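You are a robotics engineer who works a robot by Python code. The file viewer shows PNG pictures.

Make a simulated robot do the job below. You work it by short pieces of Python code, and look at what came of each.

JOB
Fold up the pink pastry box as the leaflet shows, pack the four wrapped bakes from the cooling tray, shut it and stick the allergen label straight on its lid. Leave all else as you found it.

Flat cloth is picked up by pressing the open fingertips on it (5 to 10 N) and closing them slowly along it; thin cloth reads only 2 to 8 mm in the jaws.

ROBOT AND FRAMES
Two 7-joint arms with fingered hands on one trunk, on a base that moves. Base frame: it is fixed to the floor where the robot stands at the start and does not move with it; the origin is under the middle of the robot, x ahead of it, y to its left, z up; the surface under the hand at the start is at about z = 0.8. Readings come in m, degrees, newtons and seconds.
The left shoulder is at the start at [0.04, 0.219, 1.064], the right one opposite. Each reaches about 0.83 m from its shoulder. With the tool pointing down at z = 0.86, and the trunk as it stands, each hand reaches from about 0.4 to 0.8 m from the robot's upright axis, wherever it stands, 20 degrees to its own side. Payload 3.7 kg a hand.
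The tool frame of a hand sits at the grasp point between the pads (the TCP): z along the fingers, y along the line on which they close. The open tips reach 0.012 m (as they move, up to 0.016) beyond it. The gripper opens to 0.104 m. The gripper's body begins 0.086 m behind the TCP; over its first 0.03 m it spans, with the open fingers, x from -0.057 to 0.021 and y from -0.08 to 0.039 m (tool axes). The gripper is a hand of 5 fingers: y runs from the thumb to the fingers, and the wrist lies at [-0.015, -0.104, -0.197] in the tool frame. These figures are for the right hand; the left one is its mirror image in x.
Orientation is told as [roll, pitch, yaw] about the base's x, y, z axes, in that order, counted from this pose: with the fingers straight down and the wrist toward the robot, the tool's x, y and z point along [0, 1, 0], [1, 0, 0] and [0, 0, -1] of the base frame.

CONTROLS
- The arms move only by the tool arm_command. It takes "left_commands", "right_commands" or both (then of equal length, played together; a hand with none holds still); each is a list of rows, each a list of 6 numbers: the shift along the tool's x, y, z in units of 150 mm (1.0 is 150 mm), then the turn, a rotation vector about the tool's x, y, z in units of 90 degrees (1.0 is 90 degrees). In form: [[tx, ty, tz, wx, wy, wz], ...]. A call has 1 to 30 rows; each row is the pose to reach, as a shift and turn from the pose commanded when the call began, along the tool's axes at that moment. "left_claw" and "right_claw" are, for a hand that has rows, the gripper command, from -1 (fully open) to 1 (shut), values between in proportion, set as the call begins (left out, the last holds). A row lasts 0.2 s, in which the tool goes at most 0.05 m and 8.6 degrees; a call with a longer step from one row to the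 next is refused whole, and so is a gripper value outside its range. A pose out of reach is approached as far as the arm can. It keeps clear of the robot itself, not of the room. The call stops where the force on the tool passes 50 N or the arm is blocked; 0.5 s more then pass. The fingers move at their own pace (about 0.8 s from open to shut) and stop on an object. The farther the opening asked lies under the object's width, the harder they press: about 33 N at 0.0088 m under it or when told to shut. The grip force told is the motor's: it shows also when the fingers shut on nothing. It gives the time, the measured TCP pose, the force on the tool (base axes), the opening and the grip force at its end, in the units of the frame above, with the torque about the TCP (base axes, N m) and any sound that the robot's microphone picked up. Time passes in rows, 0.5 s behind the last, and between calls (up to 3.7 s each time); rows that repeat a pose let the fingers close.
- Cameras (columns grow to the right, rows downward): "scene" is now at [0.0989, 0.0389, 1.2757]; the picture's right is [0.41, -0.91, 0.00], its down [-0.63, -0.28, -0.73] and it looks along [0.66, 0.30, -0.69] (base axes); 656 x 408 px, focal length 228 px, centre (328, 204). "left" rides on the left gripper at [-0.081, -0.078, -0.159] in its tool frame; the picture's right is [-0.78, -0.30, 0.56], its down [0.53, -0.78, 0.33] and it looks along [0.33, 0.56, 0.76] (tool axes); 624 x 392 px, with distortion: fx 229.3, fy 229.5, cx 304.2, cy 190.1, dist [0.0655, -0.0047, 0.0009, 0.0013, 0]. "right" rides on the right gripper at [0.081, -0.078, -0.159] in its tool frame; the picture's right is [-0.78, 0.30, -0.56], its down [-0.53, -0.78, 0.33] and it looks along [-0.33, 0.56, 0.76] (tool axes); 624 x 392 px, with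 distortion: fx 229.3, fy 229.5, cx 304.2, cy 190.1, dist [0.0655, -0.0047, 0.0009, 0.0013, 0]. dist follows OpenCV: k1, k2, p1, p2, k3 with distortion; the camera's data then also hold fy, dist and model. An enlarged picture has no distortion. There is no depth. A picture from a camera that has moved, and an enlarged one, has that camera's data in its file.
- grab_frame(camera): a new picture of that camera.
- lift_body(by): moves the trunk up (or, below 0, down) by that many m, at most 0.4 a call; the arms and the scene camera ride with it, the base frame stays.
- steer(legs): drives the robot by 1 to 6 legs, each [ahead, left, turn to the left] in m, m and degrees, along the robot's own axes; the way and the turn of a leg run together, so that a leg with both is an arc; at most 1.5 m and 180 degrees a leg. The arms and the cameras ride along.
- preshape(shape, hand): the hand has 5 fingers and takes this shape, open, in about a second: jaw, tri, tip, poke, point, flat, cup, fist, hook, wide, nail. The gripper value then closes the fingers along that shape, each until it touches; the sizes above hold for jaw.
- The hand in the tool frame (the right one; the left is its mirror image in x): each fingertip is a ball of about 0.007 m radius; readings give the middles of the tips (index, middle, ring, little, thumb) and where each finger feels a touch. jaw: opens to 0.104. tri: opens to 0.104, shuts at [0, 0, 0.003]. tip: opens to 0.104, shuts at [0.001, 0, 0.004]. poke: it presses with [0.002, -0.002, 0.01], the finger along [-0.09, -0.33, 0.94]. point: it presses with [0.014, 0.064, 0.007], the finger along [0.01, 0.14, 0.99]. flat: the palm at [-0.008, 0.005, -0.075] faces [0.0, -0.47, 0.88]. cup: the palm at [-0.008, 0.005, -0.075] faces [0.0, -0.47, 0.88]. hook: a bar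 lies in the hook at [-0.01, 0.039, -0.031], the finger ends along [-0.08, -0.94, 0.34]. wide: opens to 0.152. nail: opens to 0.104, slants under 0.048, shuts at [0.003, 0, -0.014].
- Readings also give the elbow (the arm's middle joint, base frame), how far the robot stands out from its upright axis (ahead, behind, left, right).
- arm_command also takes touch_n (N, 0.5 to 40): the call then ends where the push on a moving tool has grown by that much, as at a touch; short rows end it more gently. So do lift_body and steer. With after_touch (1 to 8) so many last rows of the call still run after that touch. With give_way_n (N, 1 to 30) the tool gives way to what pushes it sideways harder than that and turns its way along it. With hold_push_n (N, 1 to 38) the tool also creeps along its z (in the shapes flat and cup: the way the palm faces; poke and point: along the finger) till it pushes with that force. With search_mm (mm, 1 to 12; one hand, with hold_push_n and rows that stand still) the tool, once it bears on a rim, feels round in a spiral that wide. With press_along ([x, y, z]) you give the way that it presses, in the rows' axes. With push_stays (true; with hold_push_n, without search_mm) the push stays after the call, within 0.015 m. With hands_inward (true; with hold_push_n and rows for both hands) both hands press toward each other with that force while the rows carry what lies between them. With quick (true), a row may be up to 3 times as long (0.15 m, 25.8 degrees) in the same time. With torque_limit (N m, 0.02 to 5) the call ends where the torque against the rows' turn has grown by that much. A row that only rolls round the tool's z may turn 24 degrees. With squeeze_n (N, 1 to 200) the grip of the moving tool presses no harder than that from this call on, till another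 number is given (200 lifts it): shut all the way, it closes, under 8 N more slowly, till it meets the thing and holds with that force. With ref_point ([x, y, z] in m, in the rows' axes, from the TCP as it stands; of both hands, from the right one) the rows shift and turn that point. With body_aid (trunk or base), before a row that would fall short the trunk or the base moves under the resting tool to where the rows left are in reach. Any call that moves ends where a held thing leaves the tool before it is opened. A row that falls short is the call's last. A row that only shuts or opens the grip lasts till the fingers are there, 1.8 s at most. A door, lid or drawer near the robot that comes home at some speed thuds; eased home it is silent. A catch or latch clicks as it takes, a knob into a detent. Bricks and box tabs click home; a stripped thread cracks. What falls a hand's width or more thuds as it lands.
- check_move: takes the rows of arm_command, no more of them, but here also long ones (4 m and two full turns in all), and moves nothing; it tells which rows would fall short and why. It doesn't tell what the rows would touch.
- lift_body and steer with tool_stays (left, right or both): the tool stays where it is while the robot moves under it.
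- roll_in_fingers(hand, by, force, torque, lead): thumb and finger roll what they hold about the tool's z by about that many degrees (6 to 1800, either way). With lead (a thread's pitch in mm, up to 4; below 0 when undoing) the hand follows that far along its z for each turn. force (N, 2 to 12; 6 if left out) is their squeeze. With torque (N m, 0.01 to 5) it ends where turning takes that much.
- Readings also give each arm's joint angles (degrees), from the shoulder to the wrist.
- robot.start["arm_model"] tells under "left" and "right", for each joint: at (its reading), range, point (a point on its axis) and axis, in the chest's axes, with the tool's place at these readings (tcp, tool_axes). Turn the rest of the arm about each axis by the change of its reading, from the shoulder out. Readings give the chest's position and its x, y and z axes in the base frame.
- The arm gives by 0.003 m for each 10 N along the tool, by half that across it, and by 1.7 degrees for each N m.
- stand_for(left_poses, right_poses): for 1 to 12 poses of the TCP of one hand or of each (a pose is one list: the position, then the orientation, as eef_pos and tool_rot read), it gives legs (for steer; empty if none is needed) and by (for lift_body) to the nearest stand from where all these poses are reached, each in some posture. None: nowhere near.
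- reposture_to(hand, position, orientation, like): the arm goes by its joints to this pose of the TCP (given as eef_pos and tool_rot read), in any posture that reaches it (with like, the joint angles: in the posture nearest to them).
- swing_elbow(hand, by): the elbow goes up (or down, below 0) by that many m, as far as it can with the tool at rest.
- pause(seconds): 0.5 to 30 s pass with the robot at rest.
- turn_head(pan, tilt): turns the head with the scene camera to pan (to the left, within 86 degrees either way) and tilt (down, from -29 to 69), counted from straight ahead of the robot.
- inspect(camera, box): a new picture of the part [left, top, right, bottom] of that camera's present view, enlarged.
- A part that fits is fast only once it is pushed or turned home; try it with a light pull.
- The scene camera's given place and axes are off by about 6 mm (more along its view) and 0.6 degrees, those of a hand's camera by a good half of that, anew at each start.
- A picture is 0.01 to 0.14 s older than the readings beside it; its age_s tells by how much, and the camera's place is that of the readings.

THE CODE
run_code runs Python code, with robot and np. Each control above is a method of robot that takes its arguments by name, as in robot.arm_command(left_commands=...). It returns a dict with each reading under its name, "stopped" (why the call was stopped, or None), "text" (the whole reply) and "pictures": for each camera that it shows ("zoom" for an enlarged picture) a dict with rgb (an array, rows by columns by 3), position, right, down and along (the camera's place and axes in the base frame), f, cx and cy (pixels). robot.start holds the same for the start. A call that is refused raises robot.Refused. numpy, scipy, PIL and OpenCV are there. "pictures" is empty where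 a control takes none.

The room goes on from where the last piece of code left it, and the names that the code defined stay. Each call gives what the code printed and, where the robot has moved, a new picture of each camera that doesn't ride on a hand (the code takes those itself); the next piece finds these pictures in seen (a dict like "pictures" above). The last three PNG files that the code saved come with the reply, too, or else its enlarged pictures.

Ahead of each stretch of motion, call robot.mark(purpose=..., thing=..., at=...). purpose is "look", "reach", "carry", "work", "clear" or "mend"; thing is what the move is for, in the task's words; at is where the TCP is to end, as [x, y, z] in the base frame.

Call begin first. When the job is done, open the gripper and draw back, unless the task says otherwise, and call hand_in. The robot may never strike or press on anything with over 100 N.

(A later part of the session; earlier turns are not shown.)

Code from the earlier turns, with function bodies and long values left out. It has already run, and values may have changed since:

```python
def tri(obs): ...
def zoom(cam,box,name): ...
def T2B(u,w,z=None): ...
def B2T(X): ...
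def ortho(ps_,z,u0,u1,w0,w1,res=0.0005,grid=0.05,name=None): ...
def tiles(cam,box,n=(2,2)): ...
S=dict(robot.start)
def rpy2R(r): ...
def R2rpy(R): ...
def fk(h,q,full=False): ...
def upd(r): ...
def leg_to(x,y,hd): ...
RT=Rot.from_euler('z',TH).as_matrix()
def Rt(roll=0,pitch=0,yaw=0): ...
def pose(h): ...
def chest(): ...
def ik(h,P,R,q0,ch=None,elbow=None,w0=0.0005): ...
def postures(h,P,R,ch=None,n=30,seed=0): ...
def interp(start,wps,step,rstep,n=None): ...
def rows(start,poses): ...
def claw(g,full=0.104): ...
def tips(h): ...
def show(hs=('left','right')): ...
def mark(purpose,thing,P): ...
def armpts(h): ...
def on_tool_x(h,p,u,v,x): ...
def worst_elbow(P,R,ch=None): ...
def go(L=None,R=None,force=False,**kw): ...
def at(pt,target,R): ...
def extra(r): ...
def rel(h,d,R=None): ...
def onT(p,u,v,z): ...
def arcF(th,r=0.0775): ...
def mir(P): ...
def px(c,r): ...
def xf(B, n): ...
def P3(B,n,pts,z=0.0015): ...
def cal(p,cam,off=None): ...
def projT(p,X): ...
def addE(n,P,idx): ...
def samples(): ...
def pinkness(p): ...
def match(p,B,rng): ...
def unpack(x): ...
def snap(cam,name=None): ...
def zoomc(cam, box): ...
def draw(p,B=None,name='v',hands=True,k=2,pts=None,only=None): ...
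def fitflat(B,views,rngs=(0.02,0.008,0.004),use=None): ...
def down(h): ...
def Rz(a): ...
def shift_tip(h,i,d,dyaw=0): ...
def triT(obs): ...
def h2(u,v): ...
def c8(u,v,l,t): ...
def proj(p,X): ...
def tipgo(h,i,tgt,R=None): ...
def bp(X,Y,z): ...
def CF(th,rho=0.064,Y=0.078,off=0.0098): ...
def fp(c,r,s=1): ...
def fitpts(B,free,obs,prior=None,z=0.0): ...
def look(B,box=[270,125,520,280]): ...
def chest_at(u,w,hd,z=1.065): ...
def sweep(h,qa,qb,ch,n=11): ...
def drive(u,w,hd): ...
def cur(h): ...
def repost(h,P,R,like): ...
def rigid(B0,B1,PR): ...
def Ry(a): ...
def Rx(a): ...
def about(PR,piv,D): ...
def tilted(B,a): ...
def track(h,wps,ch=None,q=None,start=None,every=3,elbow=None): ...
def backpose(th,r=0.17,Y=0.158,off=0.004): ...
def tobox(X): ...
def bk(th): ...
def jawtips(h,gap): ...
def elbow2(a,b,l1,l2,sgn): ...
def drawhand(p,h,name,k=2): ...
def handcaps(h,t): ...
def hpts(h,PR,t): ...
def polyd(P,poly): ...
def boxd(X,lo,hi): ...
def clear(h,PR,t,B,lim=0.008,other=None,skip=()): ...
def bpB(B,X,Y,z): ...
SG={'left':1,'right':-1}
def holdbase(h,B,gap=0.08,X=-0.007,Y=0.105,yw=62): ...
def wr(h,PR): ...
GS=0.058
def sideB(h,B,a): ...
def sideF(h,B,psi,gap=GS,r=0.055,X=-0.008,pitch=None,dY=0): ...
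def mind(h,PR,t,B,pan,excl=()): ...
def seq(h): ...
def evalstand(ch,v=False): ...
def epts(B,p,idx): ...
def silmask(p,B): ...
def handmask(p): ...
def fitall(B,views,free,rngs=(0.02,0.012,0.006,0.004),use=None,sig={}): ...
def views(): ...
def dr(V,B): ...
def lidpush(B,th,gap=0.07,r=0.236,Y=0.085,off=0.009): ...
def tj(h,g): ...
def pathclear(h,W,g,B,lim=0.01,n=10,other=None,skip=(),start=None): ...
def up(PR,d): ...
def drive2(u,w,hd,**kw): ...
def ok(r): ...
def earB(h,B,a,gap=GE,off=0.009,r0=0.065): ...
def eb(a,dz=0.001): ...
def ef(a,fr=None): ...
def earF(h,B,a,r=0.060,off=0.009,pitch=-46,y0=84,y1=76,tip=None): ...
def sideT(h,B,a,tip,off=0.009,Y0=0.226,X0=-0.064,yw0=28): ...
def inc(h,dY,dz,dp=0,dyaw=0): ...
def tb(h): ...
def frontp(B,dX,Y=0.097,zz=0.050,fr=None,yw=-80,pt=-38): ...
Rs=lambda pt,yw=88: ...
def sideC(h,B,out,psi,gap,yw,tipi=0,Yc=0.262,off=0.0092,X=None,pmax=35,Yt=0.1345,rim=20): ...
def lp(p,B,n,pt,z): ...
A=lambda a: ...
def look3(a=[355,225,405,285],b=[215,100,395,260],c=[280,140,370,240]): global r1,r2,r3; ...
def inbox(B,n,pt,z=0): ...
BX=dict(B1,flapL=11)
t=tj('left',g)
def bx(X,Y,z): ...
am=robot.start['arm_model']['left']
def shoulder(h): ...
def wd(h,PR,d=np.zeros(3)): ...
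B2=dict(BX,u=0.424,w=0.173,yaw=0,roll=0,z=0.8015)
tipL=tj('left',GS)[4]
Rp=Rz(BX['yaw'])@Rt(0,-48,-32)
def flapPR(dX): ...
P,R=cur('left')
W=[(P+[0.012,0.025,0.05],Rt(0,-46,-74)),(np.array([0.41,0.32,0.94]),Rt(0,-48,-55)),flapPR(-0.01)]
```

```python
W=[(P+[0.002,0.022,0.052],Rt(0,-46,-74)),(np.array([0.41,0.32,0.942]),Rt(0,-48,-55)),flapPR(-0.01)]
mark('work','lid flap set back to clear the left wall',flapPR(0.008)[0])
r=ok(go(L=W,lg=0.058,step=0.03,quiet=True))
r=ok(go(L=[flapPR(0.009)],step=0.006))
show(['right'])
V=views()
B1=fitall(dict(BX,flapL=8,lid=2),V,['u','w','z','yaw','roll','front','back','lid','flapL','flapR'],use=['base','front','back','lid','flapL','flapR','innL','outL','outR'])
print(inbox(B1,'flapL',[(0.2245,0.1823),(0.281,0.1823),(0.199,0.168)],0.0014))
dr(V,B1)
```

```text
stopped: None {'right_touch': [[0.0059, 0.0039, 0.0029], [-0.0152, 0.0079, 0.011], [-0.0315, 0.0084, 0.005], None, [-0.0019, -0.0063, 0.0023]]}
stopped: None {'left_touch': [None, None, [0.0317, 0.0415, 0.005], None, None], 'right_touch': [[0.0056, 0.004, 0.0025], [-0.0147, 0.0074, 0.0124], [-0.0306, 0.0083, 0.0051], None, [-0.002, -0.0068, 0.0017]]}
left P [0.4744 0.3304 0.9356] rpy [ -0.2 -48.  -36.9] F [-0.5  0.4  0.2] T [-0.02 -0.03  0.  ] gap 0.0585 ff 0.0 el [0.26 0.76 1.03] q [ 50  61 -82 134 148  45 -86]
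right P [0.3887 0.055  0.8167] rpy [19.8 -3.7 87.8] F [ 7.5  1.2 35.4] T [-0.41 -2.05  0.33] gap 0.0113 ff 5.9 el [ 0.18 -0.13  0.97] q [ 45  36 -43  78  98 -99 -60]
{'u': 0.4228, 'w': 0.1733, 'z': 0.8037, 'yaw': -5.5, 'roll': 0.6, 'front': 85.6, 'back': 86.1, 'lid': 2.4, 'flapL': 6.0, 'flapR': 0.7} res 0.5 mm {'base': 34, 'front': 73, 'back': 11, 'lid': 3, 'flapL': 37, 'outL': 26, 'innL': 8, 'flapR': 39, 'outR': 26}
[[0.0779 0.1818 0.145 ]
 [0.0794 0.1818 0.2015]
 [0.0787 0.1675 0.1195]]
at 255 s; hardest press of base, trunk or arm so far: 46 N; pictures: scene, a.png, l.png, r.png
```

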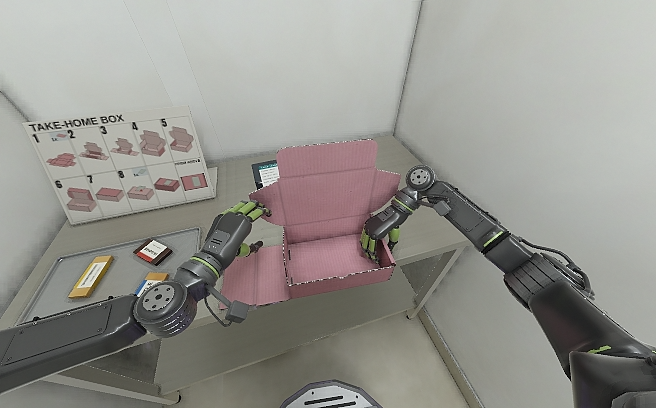

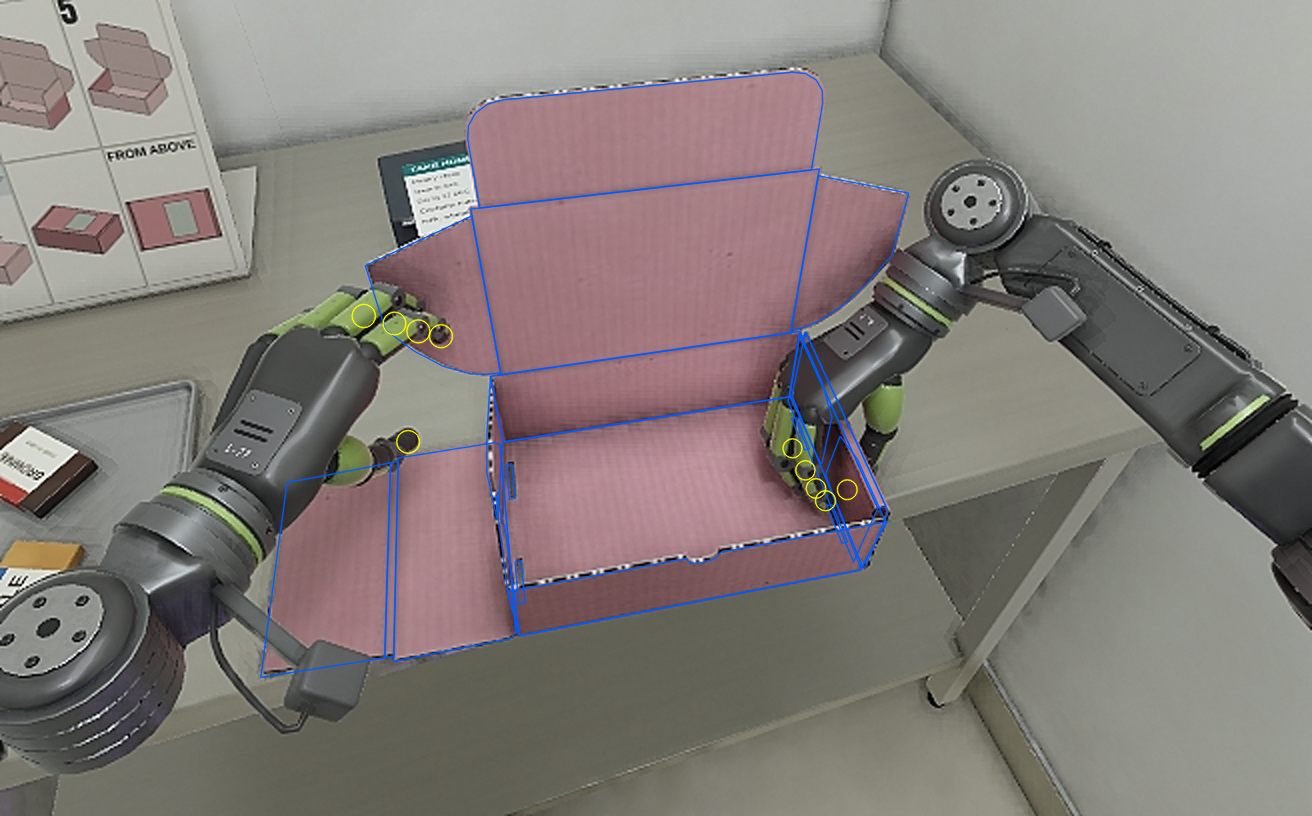

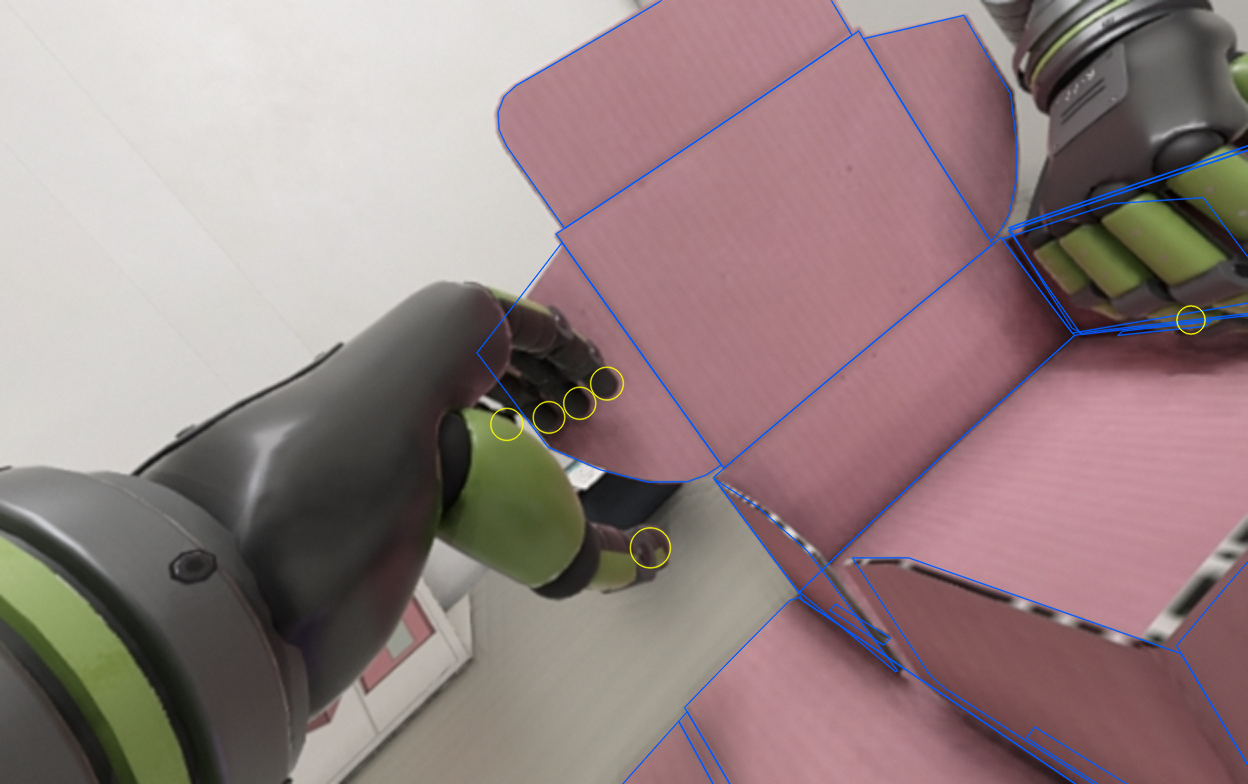

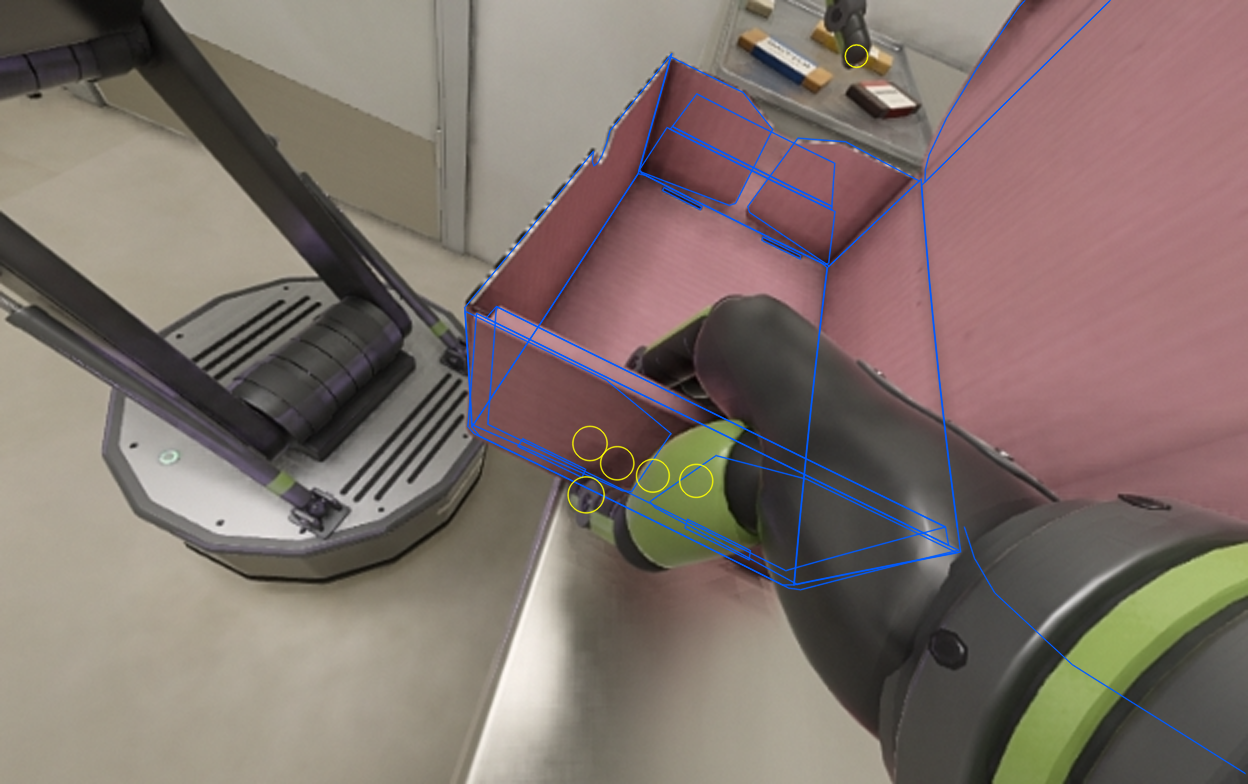

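```python
BX=dict(B1,z=0.8015,roll=0)
B2=dict(BX,u=0.424,w=0.173,yaw=0,flapL=4)
tR=tj('right',0.104)
for Y in (0.075,0.085,0.09,0.095,0.105):
    PR=at([0,0,0.003],bpB(B2,0.0,-Y,0.810),Rt(2,0,90)); print(Y,np.round(PR[0],3),clear('right',PR,tR,B2,lim=0.012,skip=('base',)))
tipL=tj('left',GS)[4]
S0=sideT('left',B2,0,tipL); pre=(S0[0]+[-0.04,0.008,-0.006],S0[1]); print(pre[0],wd('left',pre))
P,R=cur('left')
WL=[flapPR(0.014),(P+[-0.03,0.025,-0.012],R),(np.array([0.375,0.40,0.885]),Rt(0,-52,-36)),up(pre,[-0.006,0,0.03]),pre]
print([wd('left',p) for p in interp(cur('left'),WL,0.02,5,14)])
pathclear('left',WL[1:],GS,B2,lim=0.012,n=14)
```

```text
0.075 [0.424 0.098 0.813] thenar/innR:-16 thenar/outR:-15 thenar/rimR:-14 thumb1/outR:-10 thenar/earBR:-8 thenar/earFR:-7 thumb1/innR:-5
0.085 [0.424 0.088 0.813] thenar/outR:-12 thenar/rimR:-11 thenar/innR:-8 thenar/earFR:-2 thenar/earBR:-2 thumb1/outR:0 middle2/table:1
0.09 [0.424 0.083 0.813] thenar/outR:-8 thenar/rimR:-8 thenar/innR:-3 middle2/table:1 thenar/earFR:2 thenar/earBR:2 thumb2/table:3
0.095 [0.424 0.078 0.813] thenar/outR:-4 thenar/rimR:-4 thenar/innR:1 middle2/table:1 thumb2/table:3 index2/table:3 ring2/table:5
0.105 [0.424 0.068 0.813] middle2/table:1 thumb2/table:3 index2/table:3 thenar/outR:5 thenar/rimR:5 ring2/table:5 palm/rimR:9
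[0.3384 0.3972 0.8172] 0.294
[0.277, 0.268, 0.259, 0.253, 0.25, 0.248, 0.248, 0.249, 0.251, 0.252, 0.255, 0.261, 0.276, 0.294]
l 0 [0.463 0.34  0.931] ring2/flapL:-2 little2/flapL:5 ring1/flapL:5 middle2/flapL:7
l 1 [0.451 0.35  0.926] ring2/flapL:9
at 255 s; hardest press of base, trunk or arm so far: 46 N; pictures: none, as the robot has not moved
```

```python
r=ok(go(L=[flapPR(0.0145)],step=0.006,quiet=True))
P,R=pose('right')
def moved(PR,Ba,Bb):
    Ra,ta=xf(Ba,'base'); Rb,tb_=xf(Bb,'base'); return (Rb@Ra.T@(PR[0]-ta)+tb_,Rb@Ra.T@PR[1])
U=(P+[0,0,-0.0012],R); U2=moved(U,BX,B2); print(U2[0],R2rpy(U2[1]))
P,R=cur('left')
mark('reach','left side panel of the box',pre[0])
r=ok(go(L=[(P+[-0.04,0.025,-0.012],R)],R=[U],step=0.02,rstep=3,squeeze_n=14))
r=ok(go(L=[(np.array([0.375,0.40,0.885]),Rt(0,-52,-36)),up(pre,[-0.006,0,0.03]),pre],R=[U2],step=0.025,rstep=3))
V=views()
B1=fitall(B2,V,['u','w','z','yaw','roll','front','back','lid','flapL','flapR'],use=['base','front','back','lid','flapL','flapR','innL','outL','outR'])
print(inbox(B1,'flapL',[(0.2245,0.1823),(0.281,0.1823),(0.199,0.168)],0.0014))
dr(V,B1)
```

```text
stopped: None {'left_touch': [None, None, [0.0318, 0.0359, 0.0078], None, None], 'right_touch': [[0.0064, 0.0041, 0.0034], [-0.0152, 0.0077, 0.0114], [-0.0306, 0.0091, 0.0051], None, [-0.0017, -0.0062, 0.0014]]}
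[0.4014 0.0521 0.8155] [19.8    -3.7    93.2625]
stopped: None {'right_touch': [[0.0064, 0.0059, 0.0028], [-0.01, 0.0057, 0.0043], [-0.0297, 0.0102, 0.0049], None, [-0.0007, -0.0041, 0.0027]]}
left P [0.4457 0.3537 0.9264] rpy [ -0.1 -48.1 -37.5] F [-0.4 -0.7 -0.3] T [0.02 0.04 0.01] gap 0.0585 ff 0.1 el [0.23 0.78 1.04] q [ 44  67 -82 139 140  46 -82]
right P [0.3884 0.0534 0.8184] rpy [19.  -3.2 88. ] F [ 5.   0.6 17.5] T [-0.16 -0.74  0.19] gap 0.009 ff 13.7 el [ 0.18 -0.13  0.97] q [ 45  37 -42  80  97 -98 -60]
stopped: None {'right_touch': [[0.0058, 0.0068, 0.0034], [-0.012, 0.0059, 0.0063], [-0.03, 0.0099, 0.0044], None, [-0.0007, -0.0035, 0.0019]]}
left P [0.3391 0.4009 0.8166] rpy [ -0.1 -52.1 -28. ] F [ 0.  -0.9  0.5] T [0.01 0.02 0.  ] gap 0.0583 ff 0.1 el [0.17 0.78 0.98] q [ 15  63 -92 130  96  68 -66]
right P [0.3959 0.0516 0.8167] rpy [19.4 -3.7 93.2] F [-5.4 -1.2 16.4] T [ 0.14 -0.61 -0.02] gap 0.0093 ff 14.2 el [ 0.2  -0.11  0.97] q [  48   34  -44   73   97 -103  -66]
{'u': 0.4272, 'w': 0.1712, 'z': 0.8017, 'yaw': -4.4, 'roll': 0.2, 'front': 84.9, 'back': 85.3, 'lid': 1.2, 'flapL': 6.7, 'flapR': -0.4} res 0.5 mm {'base': 58, 'front': 101, 'back': 11, 'lid': 1, 'flapL': 61, 'outL': 35, 'innL': 33, 'flapR': 13, 'outR': 27}
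[[0.0804 0.1817 0.1451]
 [0.0838 0.1817 0.2015]
 [0.0806 0.1675 0.1196]]
at 260 s; hardest press of base, trunk or arm so far: 46 N; pictures: scene, a.png, l.png, r.png
```

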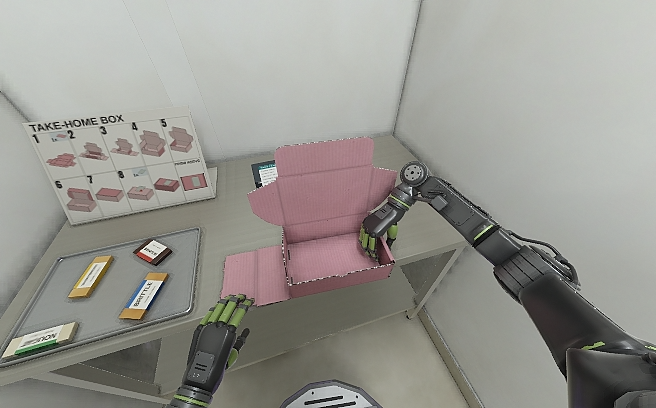

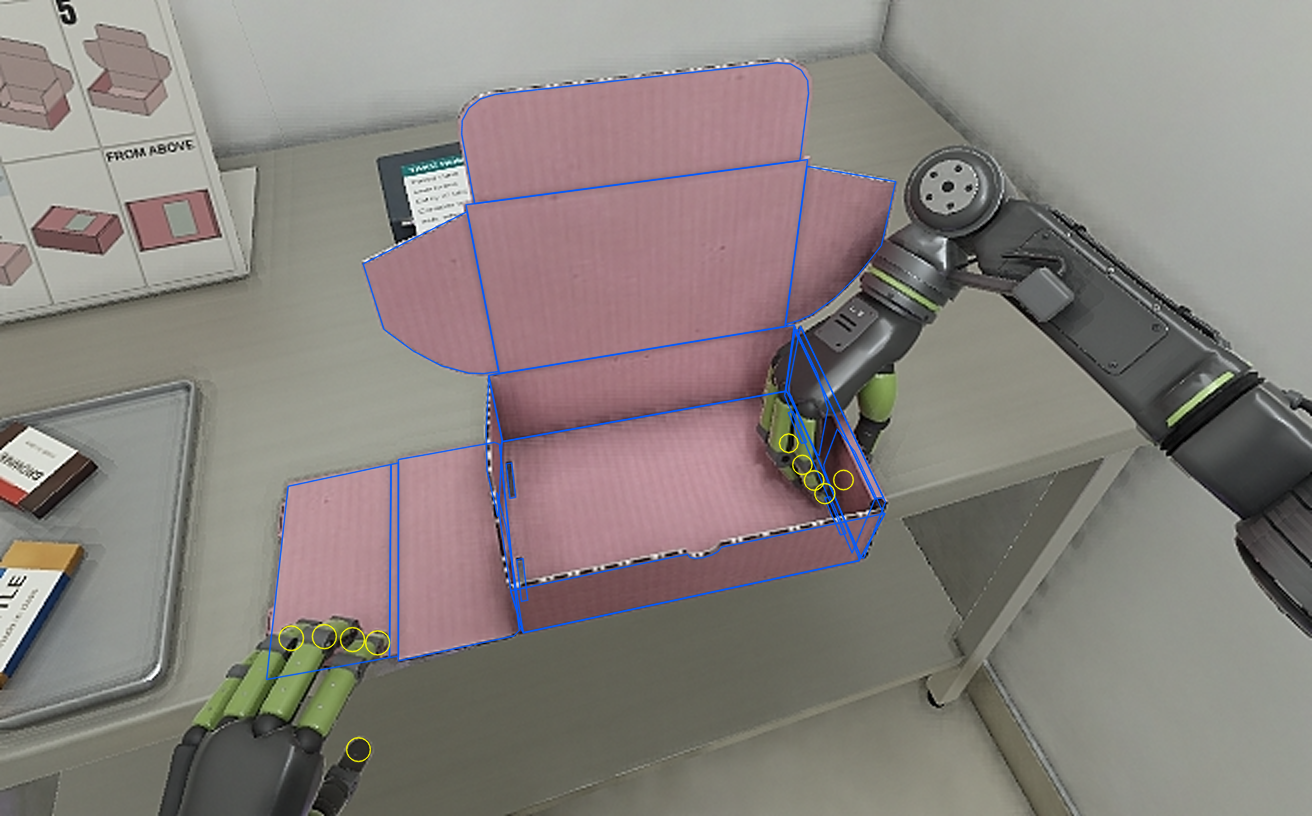

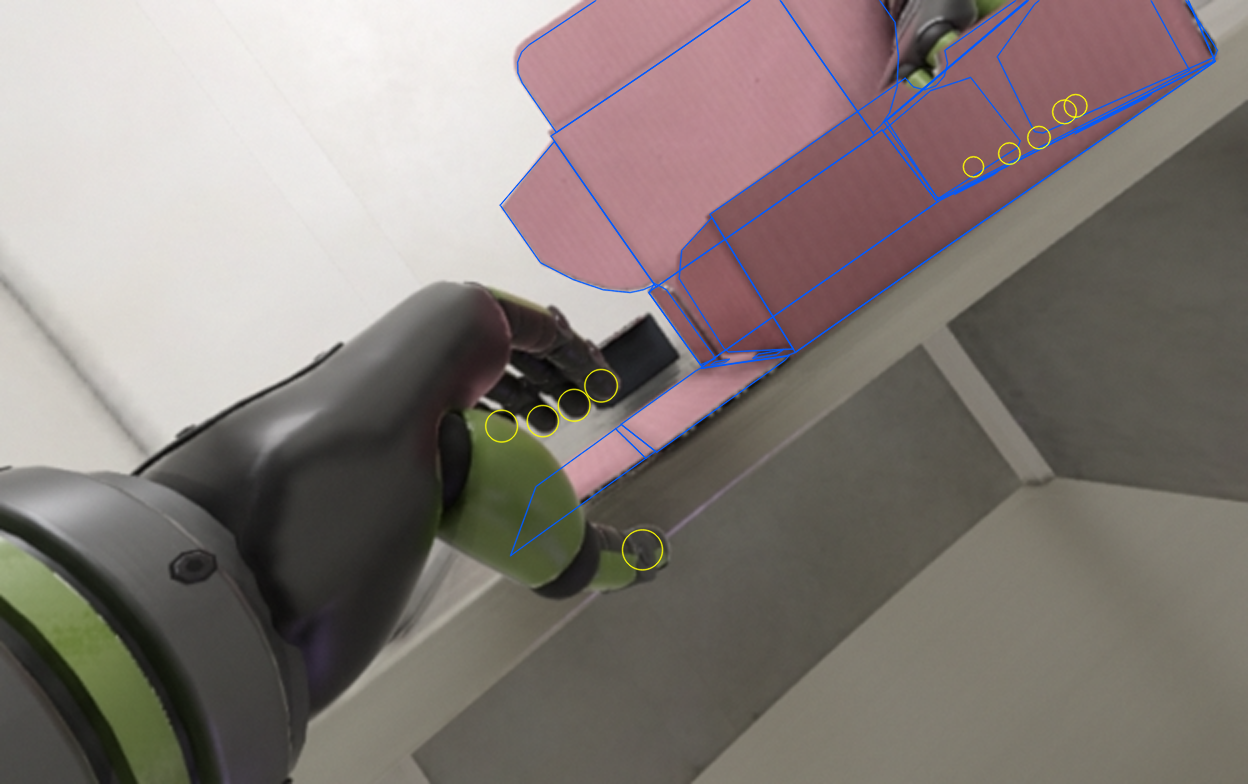

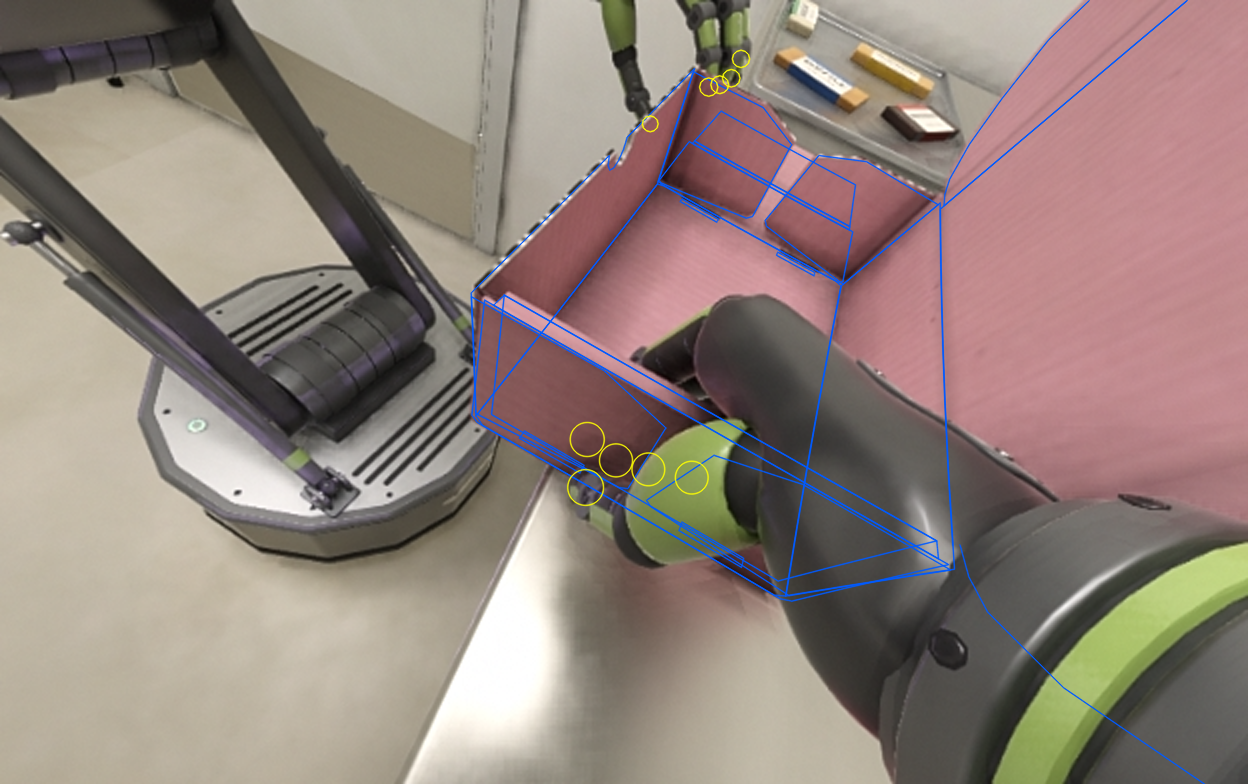

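```python
BX=dict(B1,z=0.8015,roll=0)
P,R=pose('right'); pp=np.array([-0.003,0.002,0.003]); c=P+R@pp
PR=at(pp,c+[0,0,0.0],Rt(5,-2,94)); print(PR[0])
mark('work','box turned square to the table edge',PR[0])
r=ok(go(R=[PR],rstep=3,hold=1,hold_push_n=2,press_along=down('right')))
V=views()
B1=fitall(dict(BX,yaw=-2,u=0.423),V,['u','w','z','yaw','roll','pitch','front','back','lid','flapL','flapR'],use=['base','front','back','lid','flapL','flapR','innL','outL','outR'])
dr(V,B1)
```

```text
[0.3951 0.0516 0.8162]
stopped: None {'right_touch': [[0.0063, 0.0068, 0.0035], [-0.0098, 0.0047, 0.0026], None, None, [-0.0009, -0.0033, 0.0022]]}
right P [0.3955 0.0508 0.8175] rpy [ 5.5 -1.7 94. ] F [-0.3 -0.   2.2] T [ 0.03  0.07 -0.06] gap 0.0093 ff 14.4 el [ 0.16 -0.14  0.97] q [ 42  40 -40  89  93 -93 -68]
{'u': 0.4267, 'w': 0.1705, 'z': 0.8016, 'yaw': -4.2, 'roll': 0.1, 'pitch': -0.4, 'front': 85.8, 'back': 84.7, 'lid': 1.9, 'flapL': 8.5, 'flapR': -0.3} res 0.5 mm {'base': 61, 'front': 103, 'back': 11, 'lid': 1, 'flapL': 66, 'outL': 37, 'innL': 31, 'flapR': 26, 'outR': 25}
at 262 s; hardest press of base, trunk or arm so far: 46 N; pictures: scene, a.png, l.png, r.png
```

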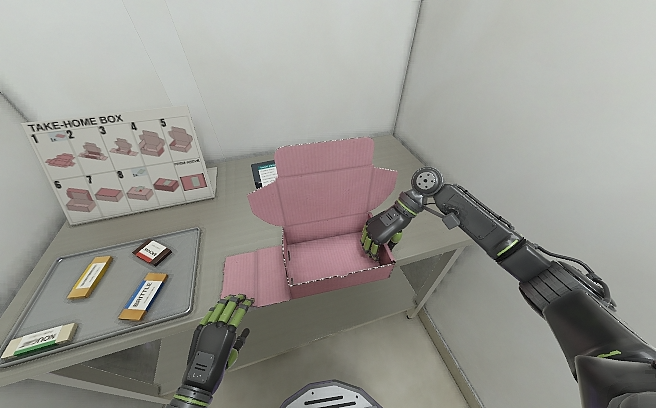

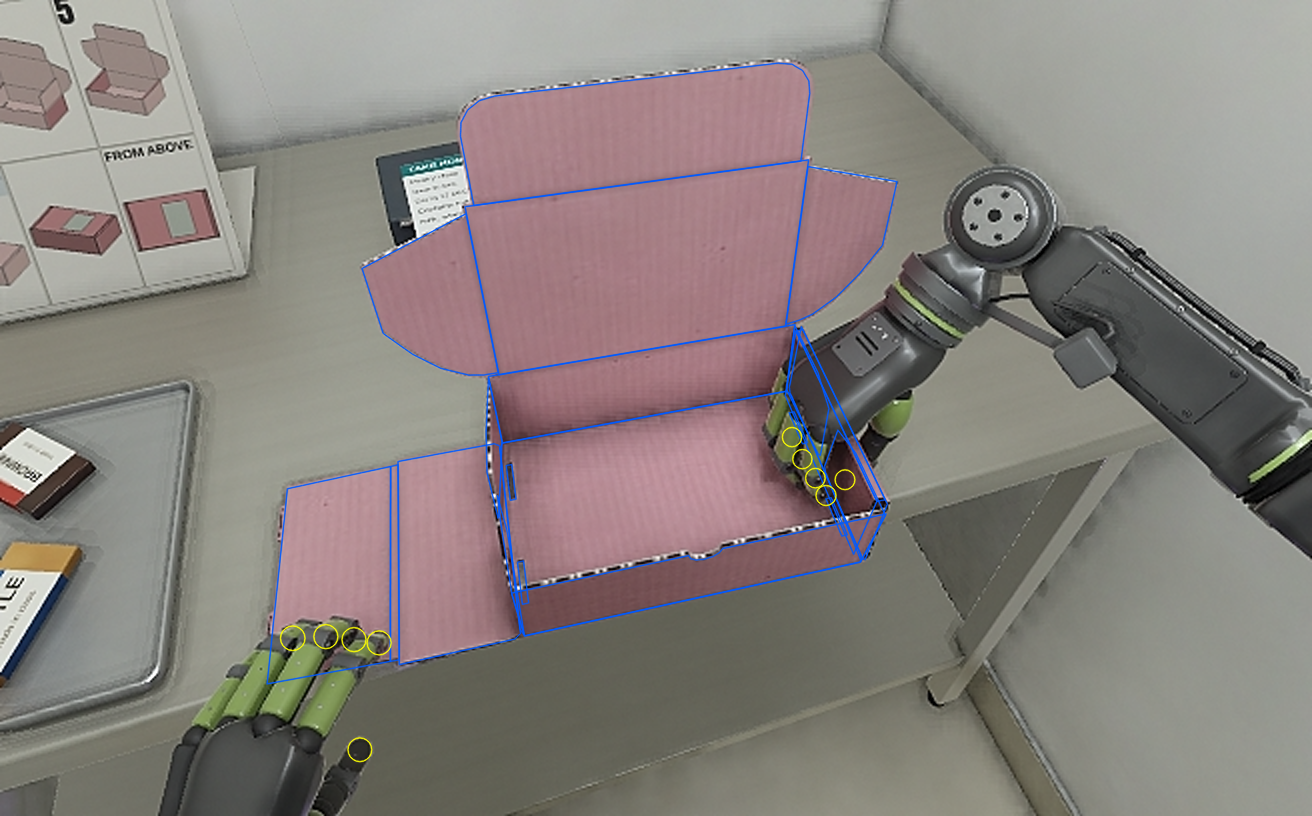

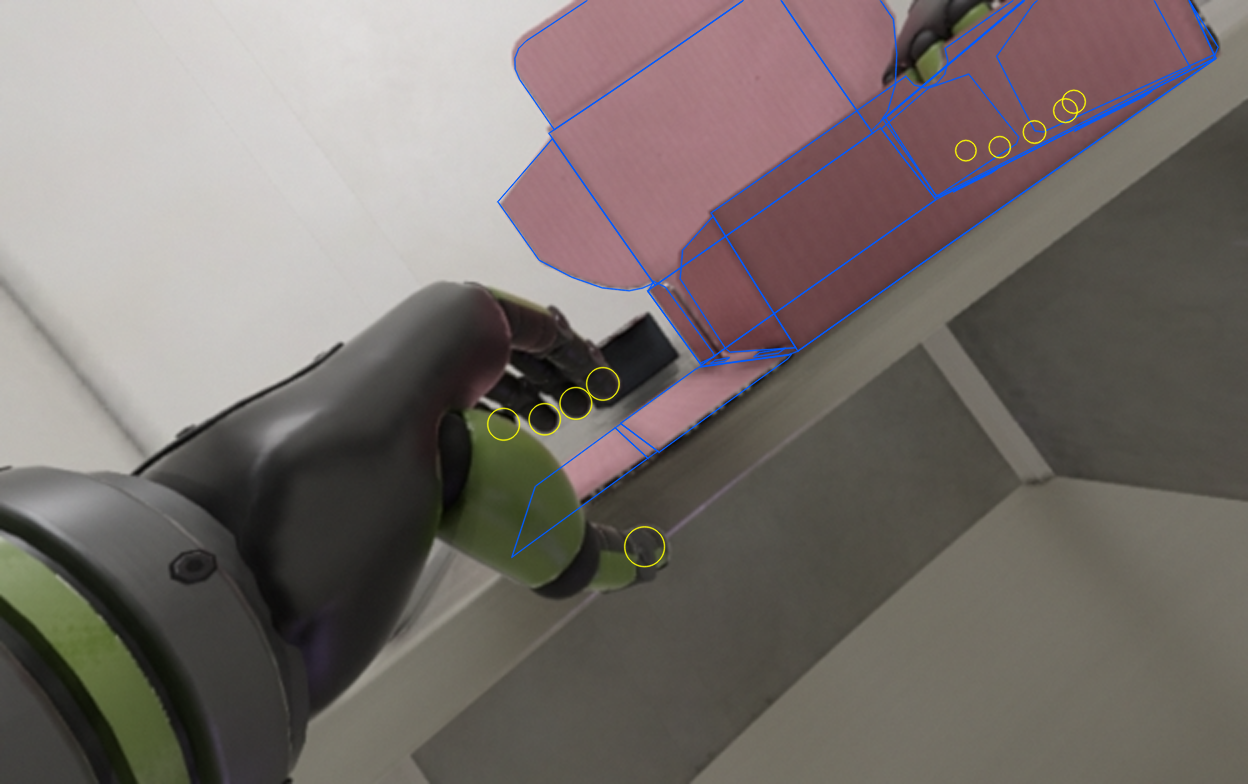

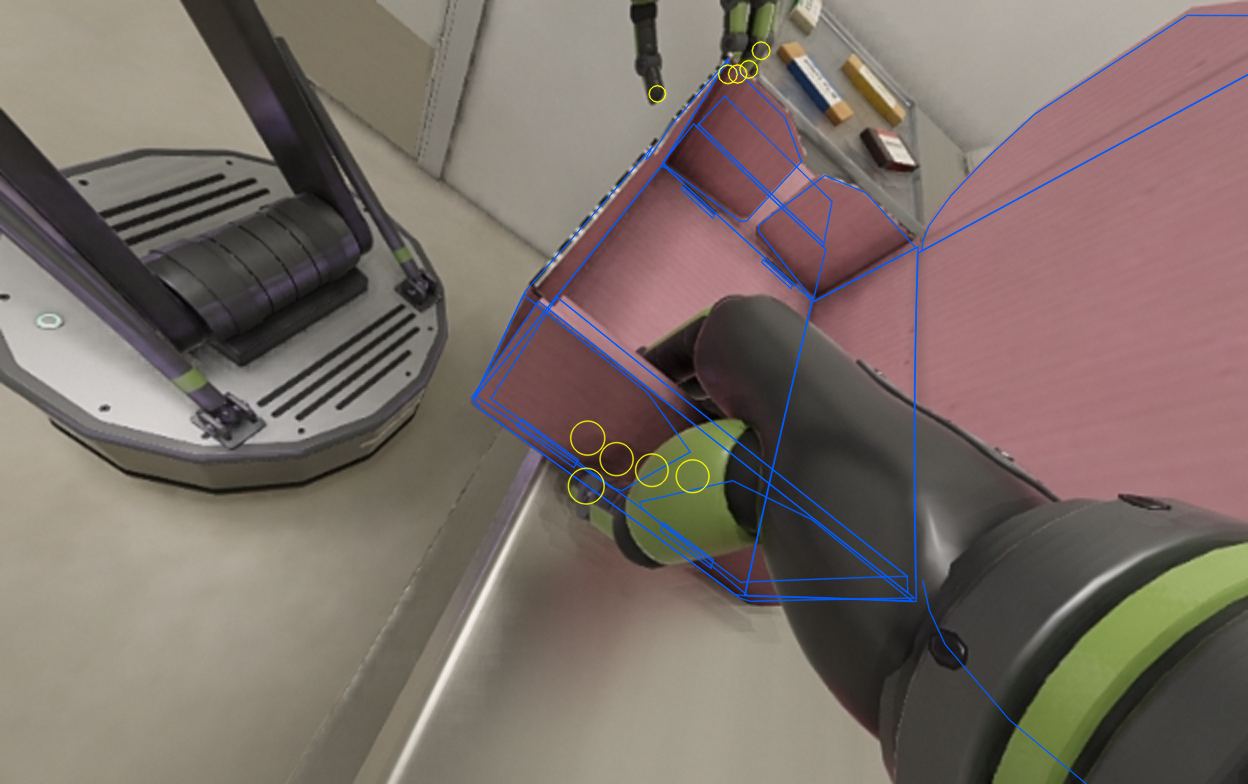

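```python
BX=dict(B1,z=0.8015,roll=0,pitch=0)
H=at([0,0,0.003],bpB(BX,0.004,-0.106,0.810),Rz(BX['yaw'])@Rt(2,0,90))
print(H[0],clear('right',H,tR,BX,lim=0.008,skip=('base',)))
P,R=cur('right')
mark('reach','floor of the box',H[0])
r=ok(go(R=[(0.7*P+0.3*H[0]+[0,-0.004,0.003],Rt(4,-1,91)),up(H,0.004),up(H,0.002)],rg=0.104,squeeze_n=200,step=0.007,rstep=3))
mark('carry','box drawn over the table edge',H[0]+[-0.021,0,0])
P,R=cur('right')
r=ok(go(R=[(P+[0,0,-0.003],R)],hold=1,hold_push_n=7,press_along=down('right'),quiet=True))
r=ok(go(R=rel('right',[-0.022,0,0]),step=0.006,hold_push_n=7,press_along=down('right')))
V=views()
B1=fitall(dict(BX,u=BX['u']-0.02),V,['u','w','z','yaw','roll','front','back','lid','flapL','flapR'],use=['base','front','back','lid','flapL','flapR','innL','outL','outR'])
dr(V,B1)
```

```text
[0.423  0.0645 0.813 ] middle2/table:1 thumb2/table:3 index2/table:3 ring2/table:5 thenar/outR:6 thenar/rimR:6
stopped: None {'right_touch': [None, [-0.0155, 0.0614, 0.0105], None, None, None]}
right P [0.4246 0.0644 0.8152] rpy [ 2.  -0.4 85.8] F [-1.5 -1.3  0.7] T [ 0.1 -0.   0. ] gap 0.0947 ff 0.0 el [ 0.16 -0.13  0.96] q [ 42  39 -40  90  88 -86 -61]
stopped: None {'right_touch': [None, [-0.0154, 0.0628, 0.0113], None, None, None]}
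stopped: None {'right_touch': [None, [-0.0142, 0.064, 0.0105], None, None, None]}
right P [0.4036 0.0643 0.814 ] rpy [ 1.3 -0.9 85.5] F [3.1 1.1 5.1] T [ 0.35 -0.16 -0.11] gap 0.0956 ff 0.0 el [ 0.14 -0.14  0.96] q [ 38  42 -39  95  88 -84 -60]
{'u': 0.4325, 'w': 0.1726, 'z': 0.8013, 'yaw': -1.7, 'roll': 0.3, 'front': 95.8, 'back': 85.1, 'lid': 1.4, 'flapL': 7.9, 'flapR': 0.8} res 0.7 mm {'base': 83, 'front': 94, 'back': 11, 'flapL': 60, 'outL': 43, 'innL': 42, 'flapR': 28, 'outR': 26}
at 266 s; hardest press of base, trunk or arm so far: 46 N; pictures: scene, a.png, l.png, r.png
```

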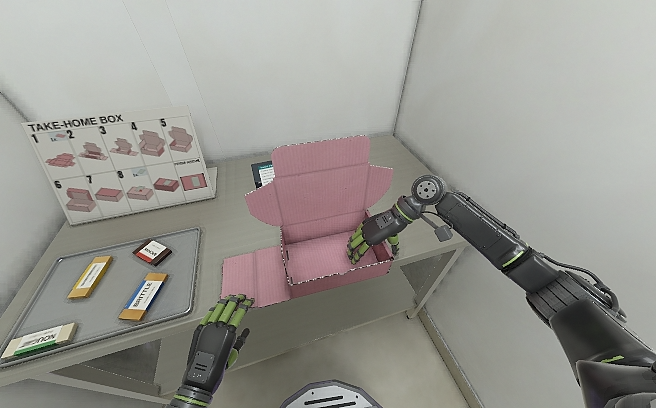

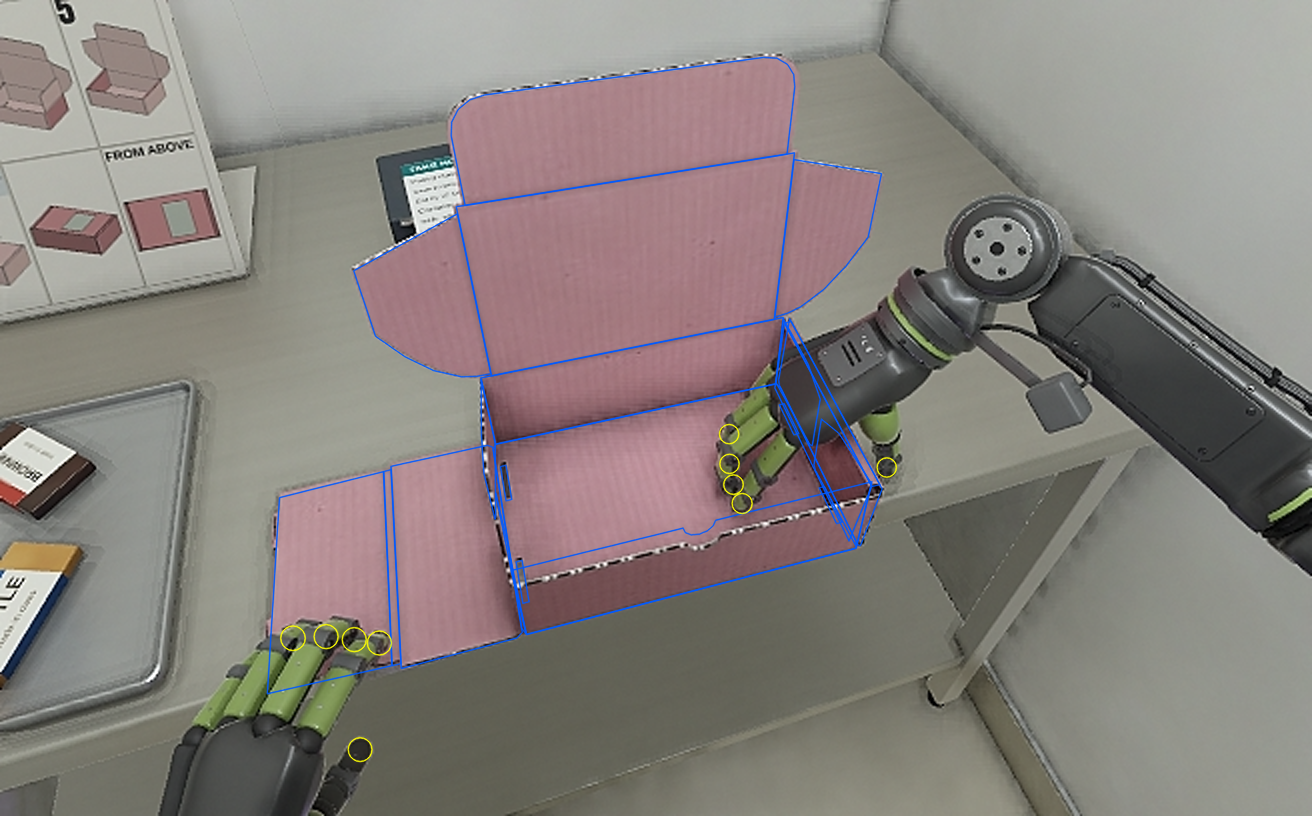

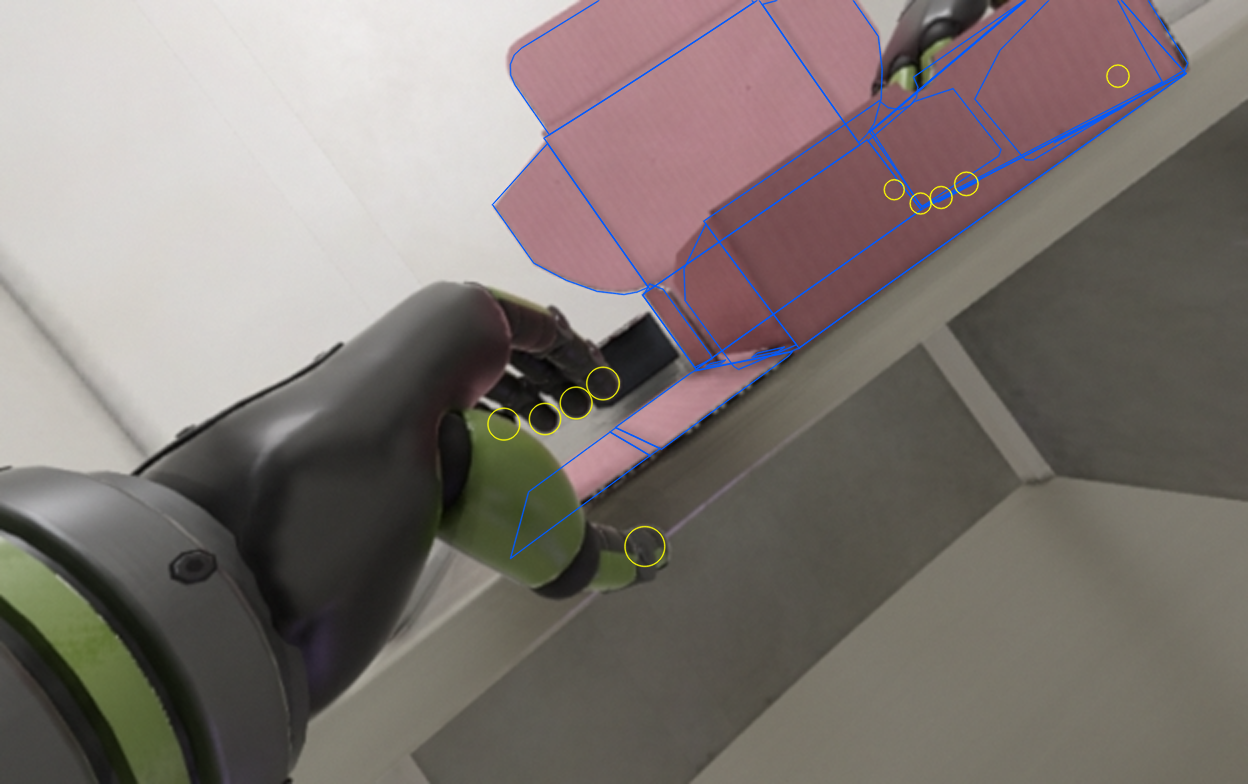

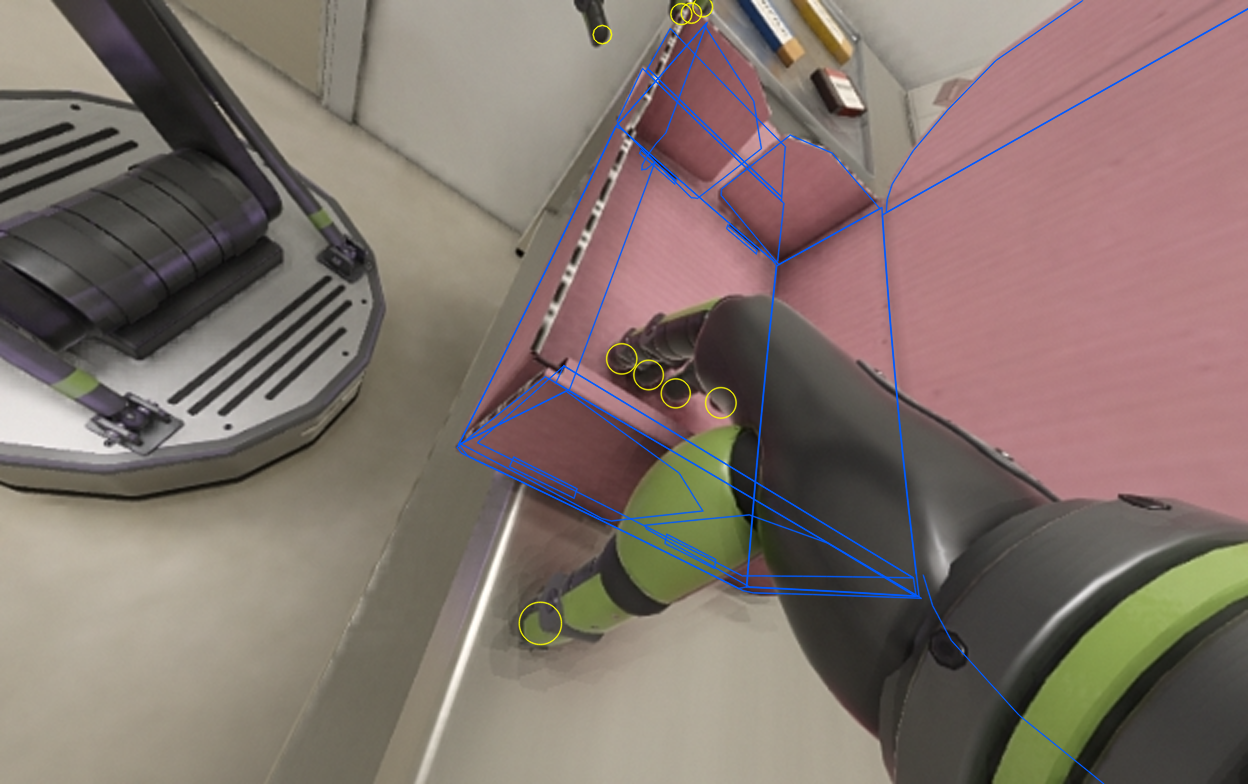

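```python
B1=fitall(dict(B1,front=85,z=0.8015,roll=0),V,['u','w','yaw','front','back','lid','flapL','flapR','outL'],use=['base','front','back','lid','flapL','flapR','innL','outL','outR'],rngs=(0.006,0.004,0.004))
BX=dict(B1,outL=0)
print(inbox(BX,'flapL',[(0.2245,0.1823),(0.281,0.1823),(0.199,0.168)],0.0014))
print(P3(BX,'innL',[(-0.076,0.226),(-0.0745,0.27)]),P3(BX,'outL',[(-0.0802,0.19)]))
tb('right')
for a in (0,4,8,16,25,40):
    PR=sideT('left',BX,a,tipL,X0=-0.069); print(a,np.round(PR[0],3),wd('left',PR),clear('left',PR,tj('left',GS),sideB('left',BX,a),lim=0.008))
r2=robot.inspect(camera='left',box=[270,180,410,300])['pictures']['zoom']; draw(r2,BX,'l')
```

```text
{'u': 0.4325, 'w': 0.1724, 'yaw': -1.8, 'front': 88.6, 'back': 84.6, 'lid': 2.2, 'flapL': 9.3, 'flapR': 1.7, 'outL': 0.5} res 0.6 mm {'base': 81, 'front': 107, 'back': 11, 'lid': 1, 'flapL': 60, 'outL': 43, 'innL': 43, 'flapR': 28, 'outR': 25}
[[0.0781 0.1812 0.1452]
 [0.0813 0.1812 0.2016]
 [0.079  0.1671 0.1196]]
[[0.3638 0.4007 0.803 ]
 [0.3667 0.4447 0.803 ]] [[0.3585 0.3649 0.803 ]]
[[-0.0291, -0.05, 0.0105], [-0.0119, -0.0492, 0.0103], [0.0048, -0.0516, 0.0128], [0.0199, -0.0553, 0.0301], [-0.0285, -0.1684, 0.0105]]
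0 [0.389 0.39  0.823] 0.304 thumb2/innL:0 thumb2/table:2 thumb1/innL:8
4 [0.389 0.391 0.83 ] 0.297 thumb2/innL:0 thumb2/table:2
8 [0.389 0.391 0.838] 0.292 thumb2/innL:0 thumb2/table:4
16 [0.393 0.405 0.857] 0.284 thumb2/innL:0 thumb1/innL:6
25 [0.398 0.416 0.884] 0.277 thumb2/innL:0 thumb1/innL:3
40 [0.403 0.394 0.915] 0.275 thumb2/innL:0 thumb1/innL:5
at 268 s; hardest press of base, trunk or arm so far: 46 N; pictures: l.png
```

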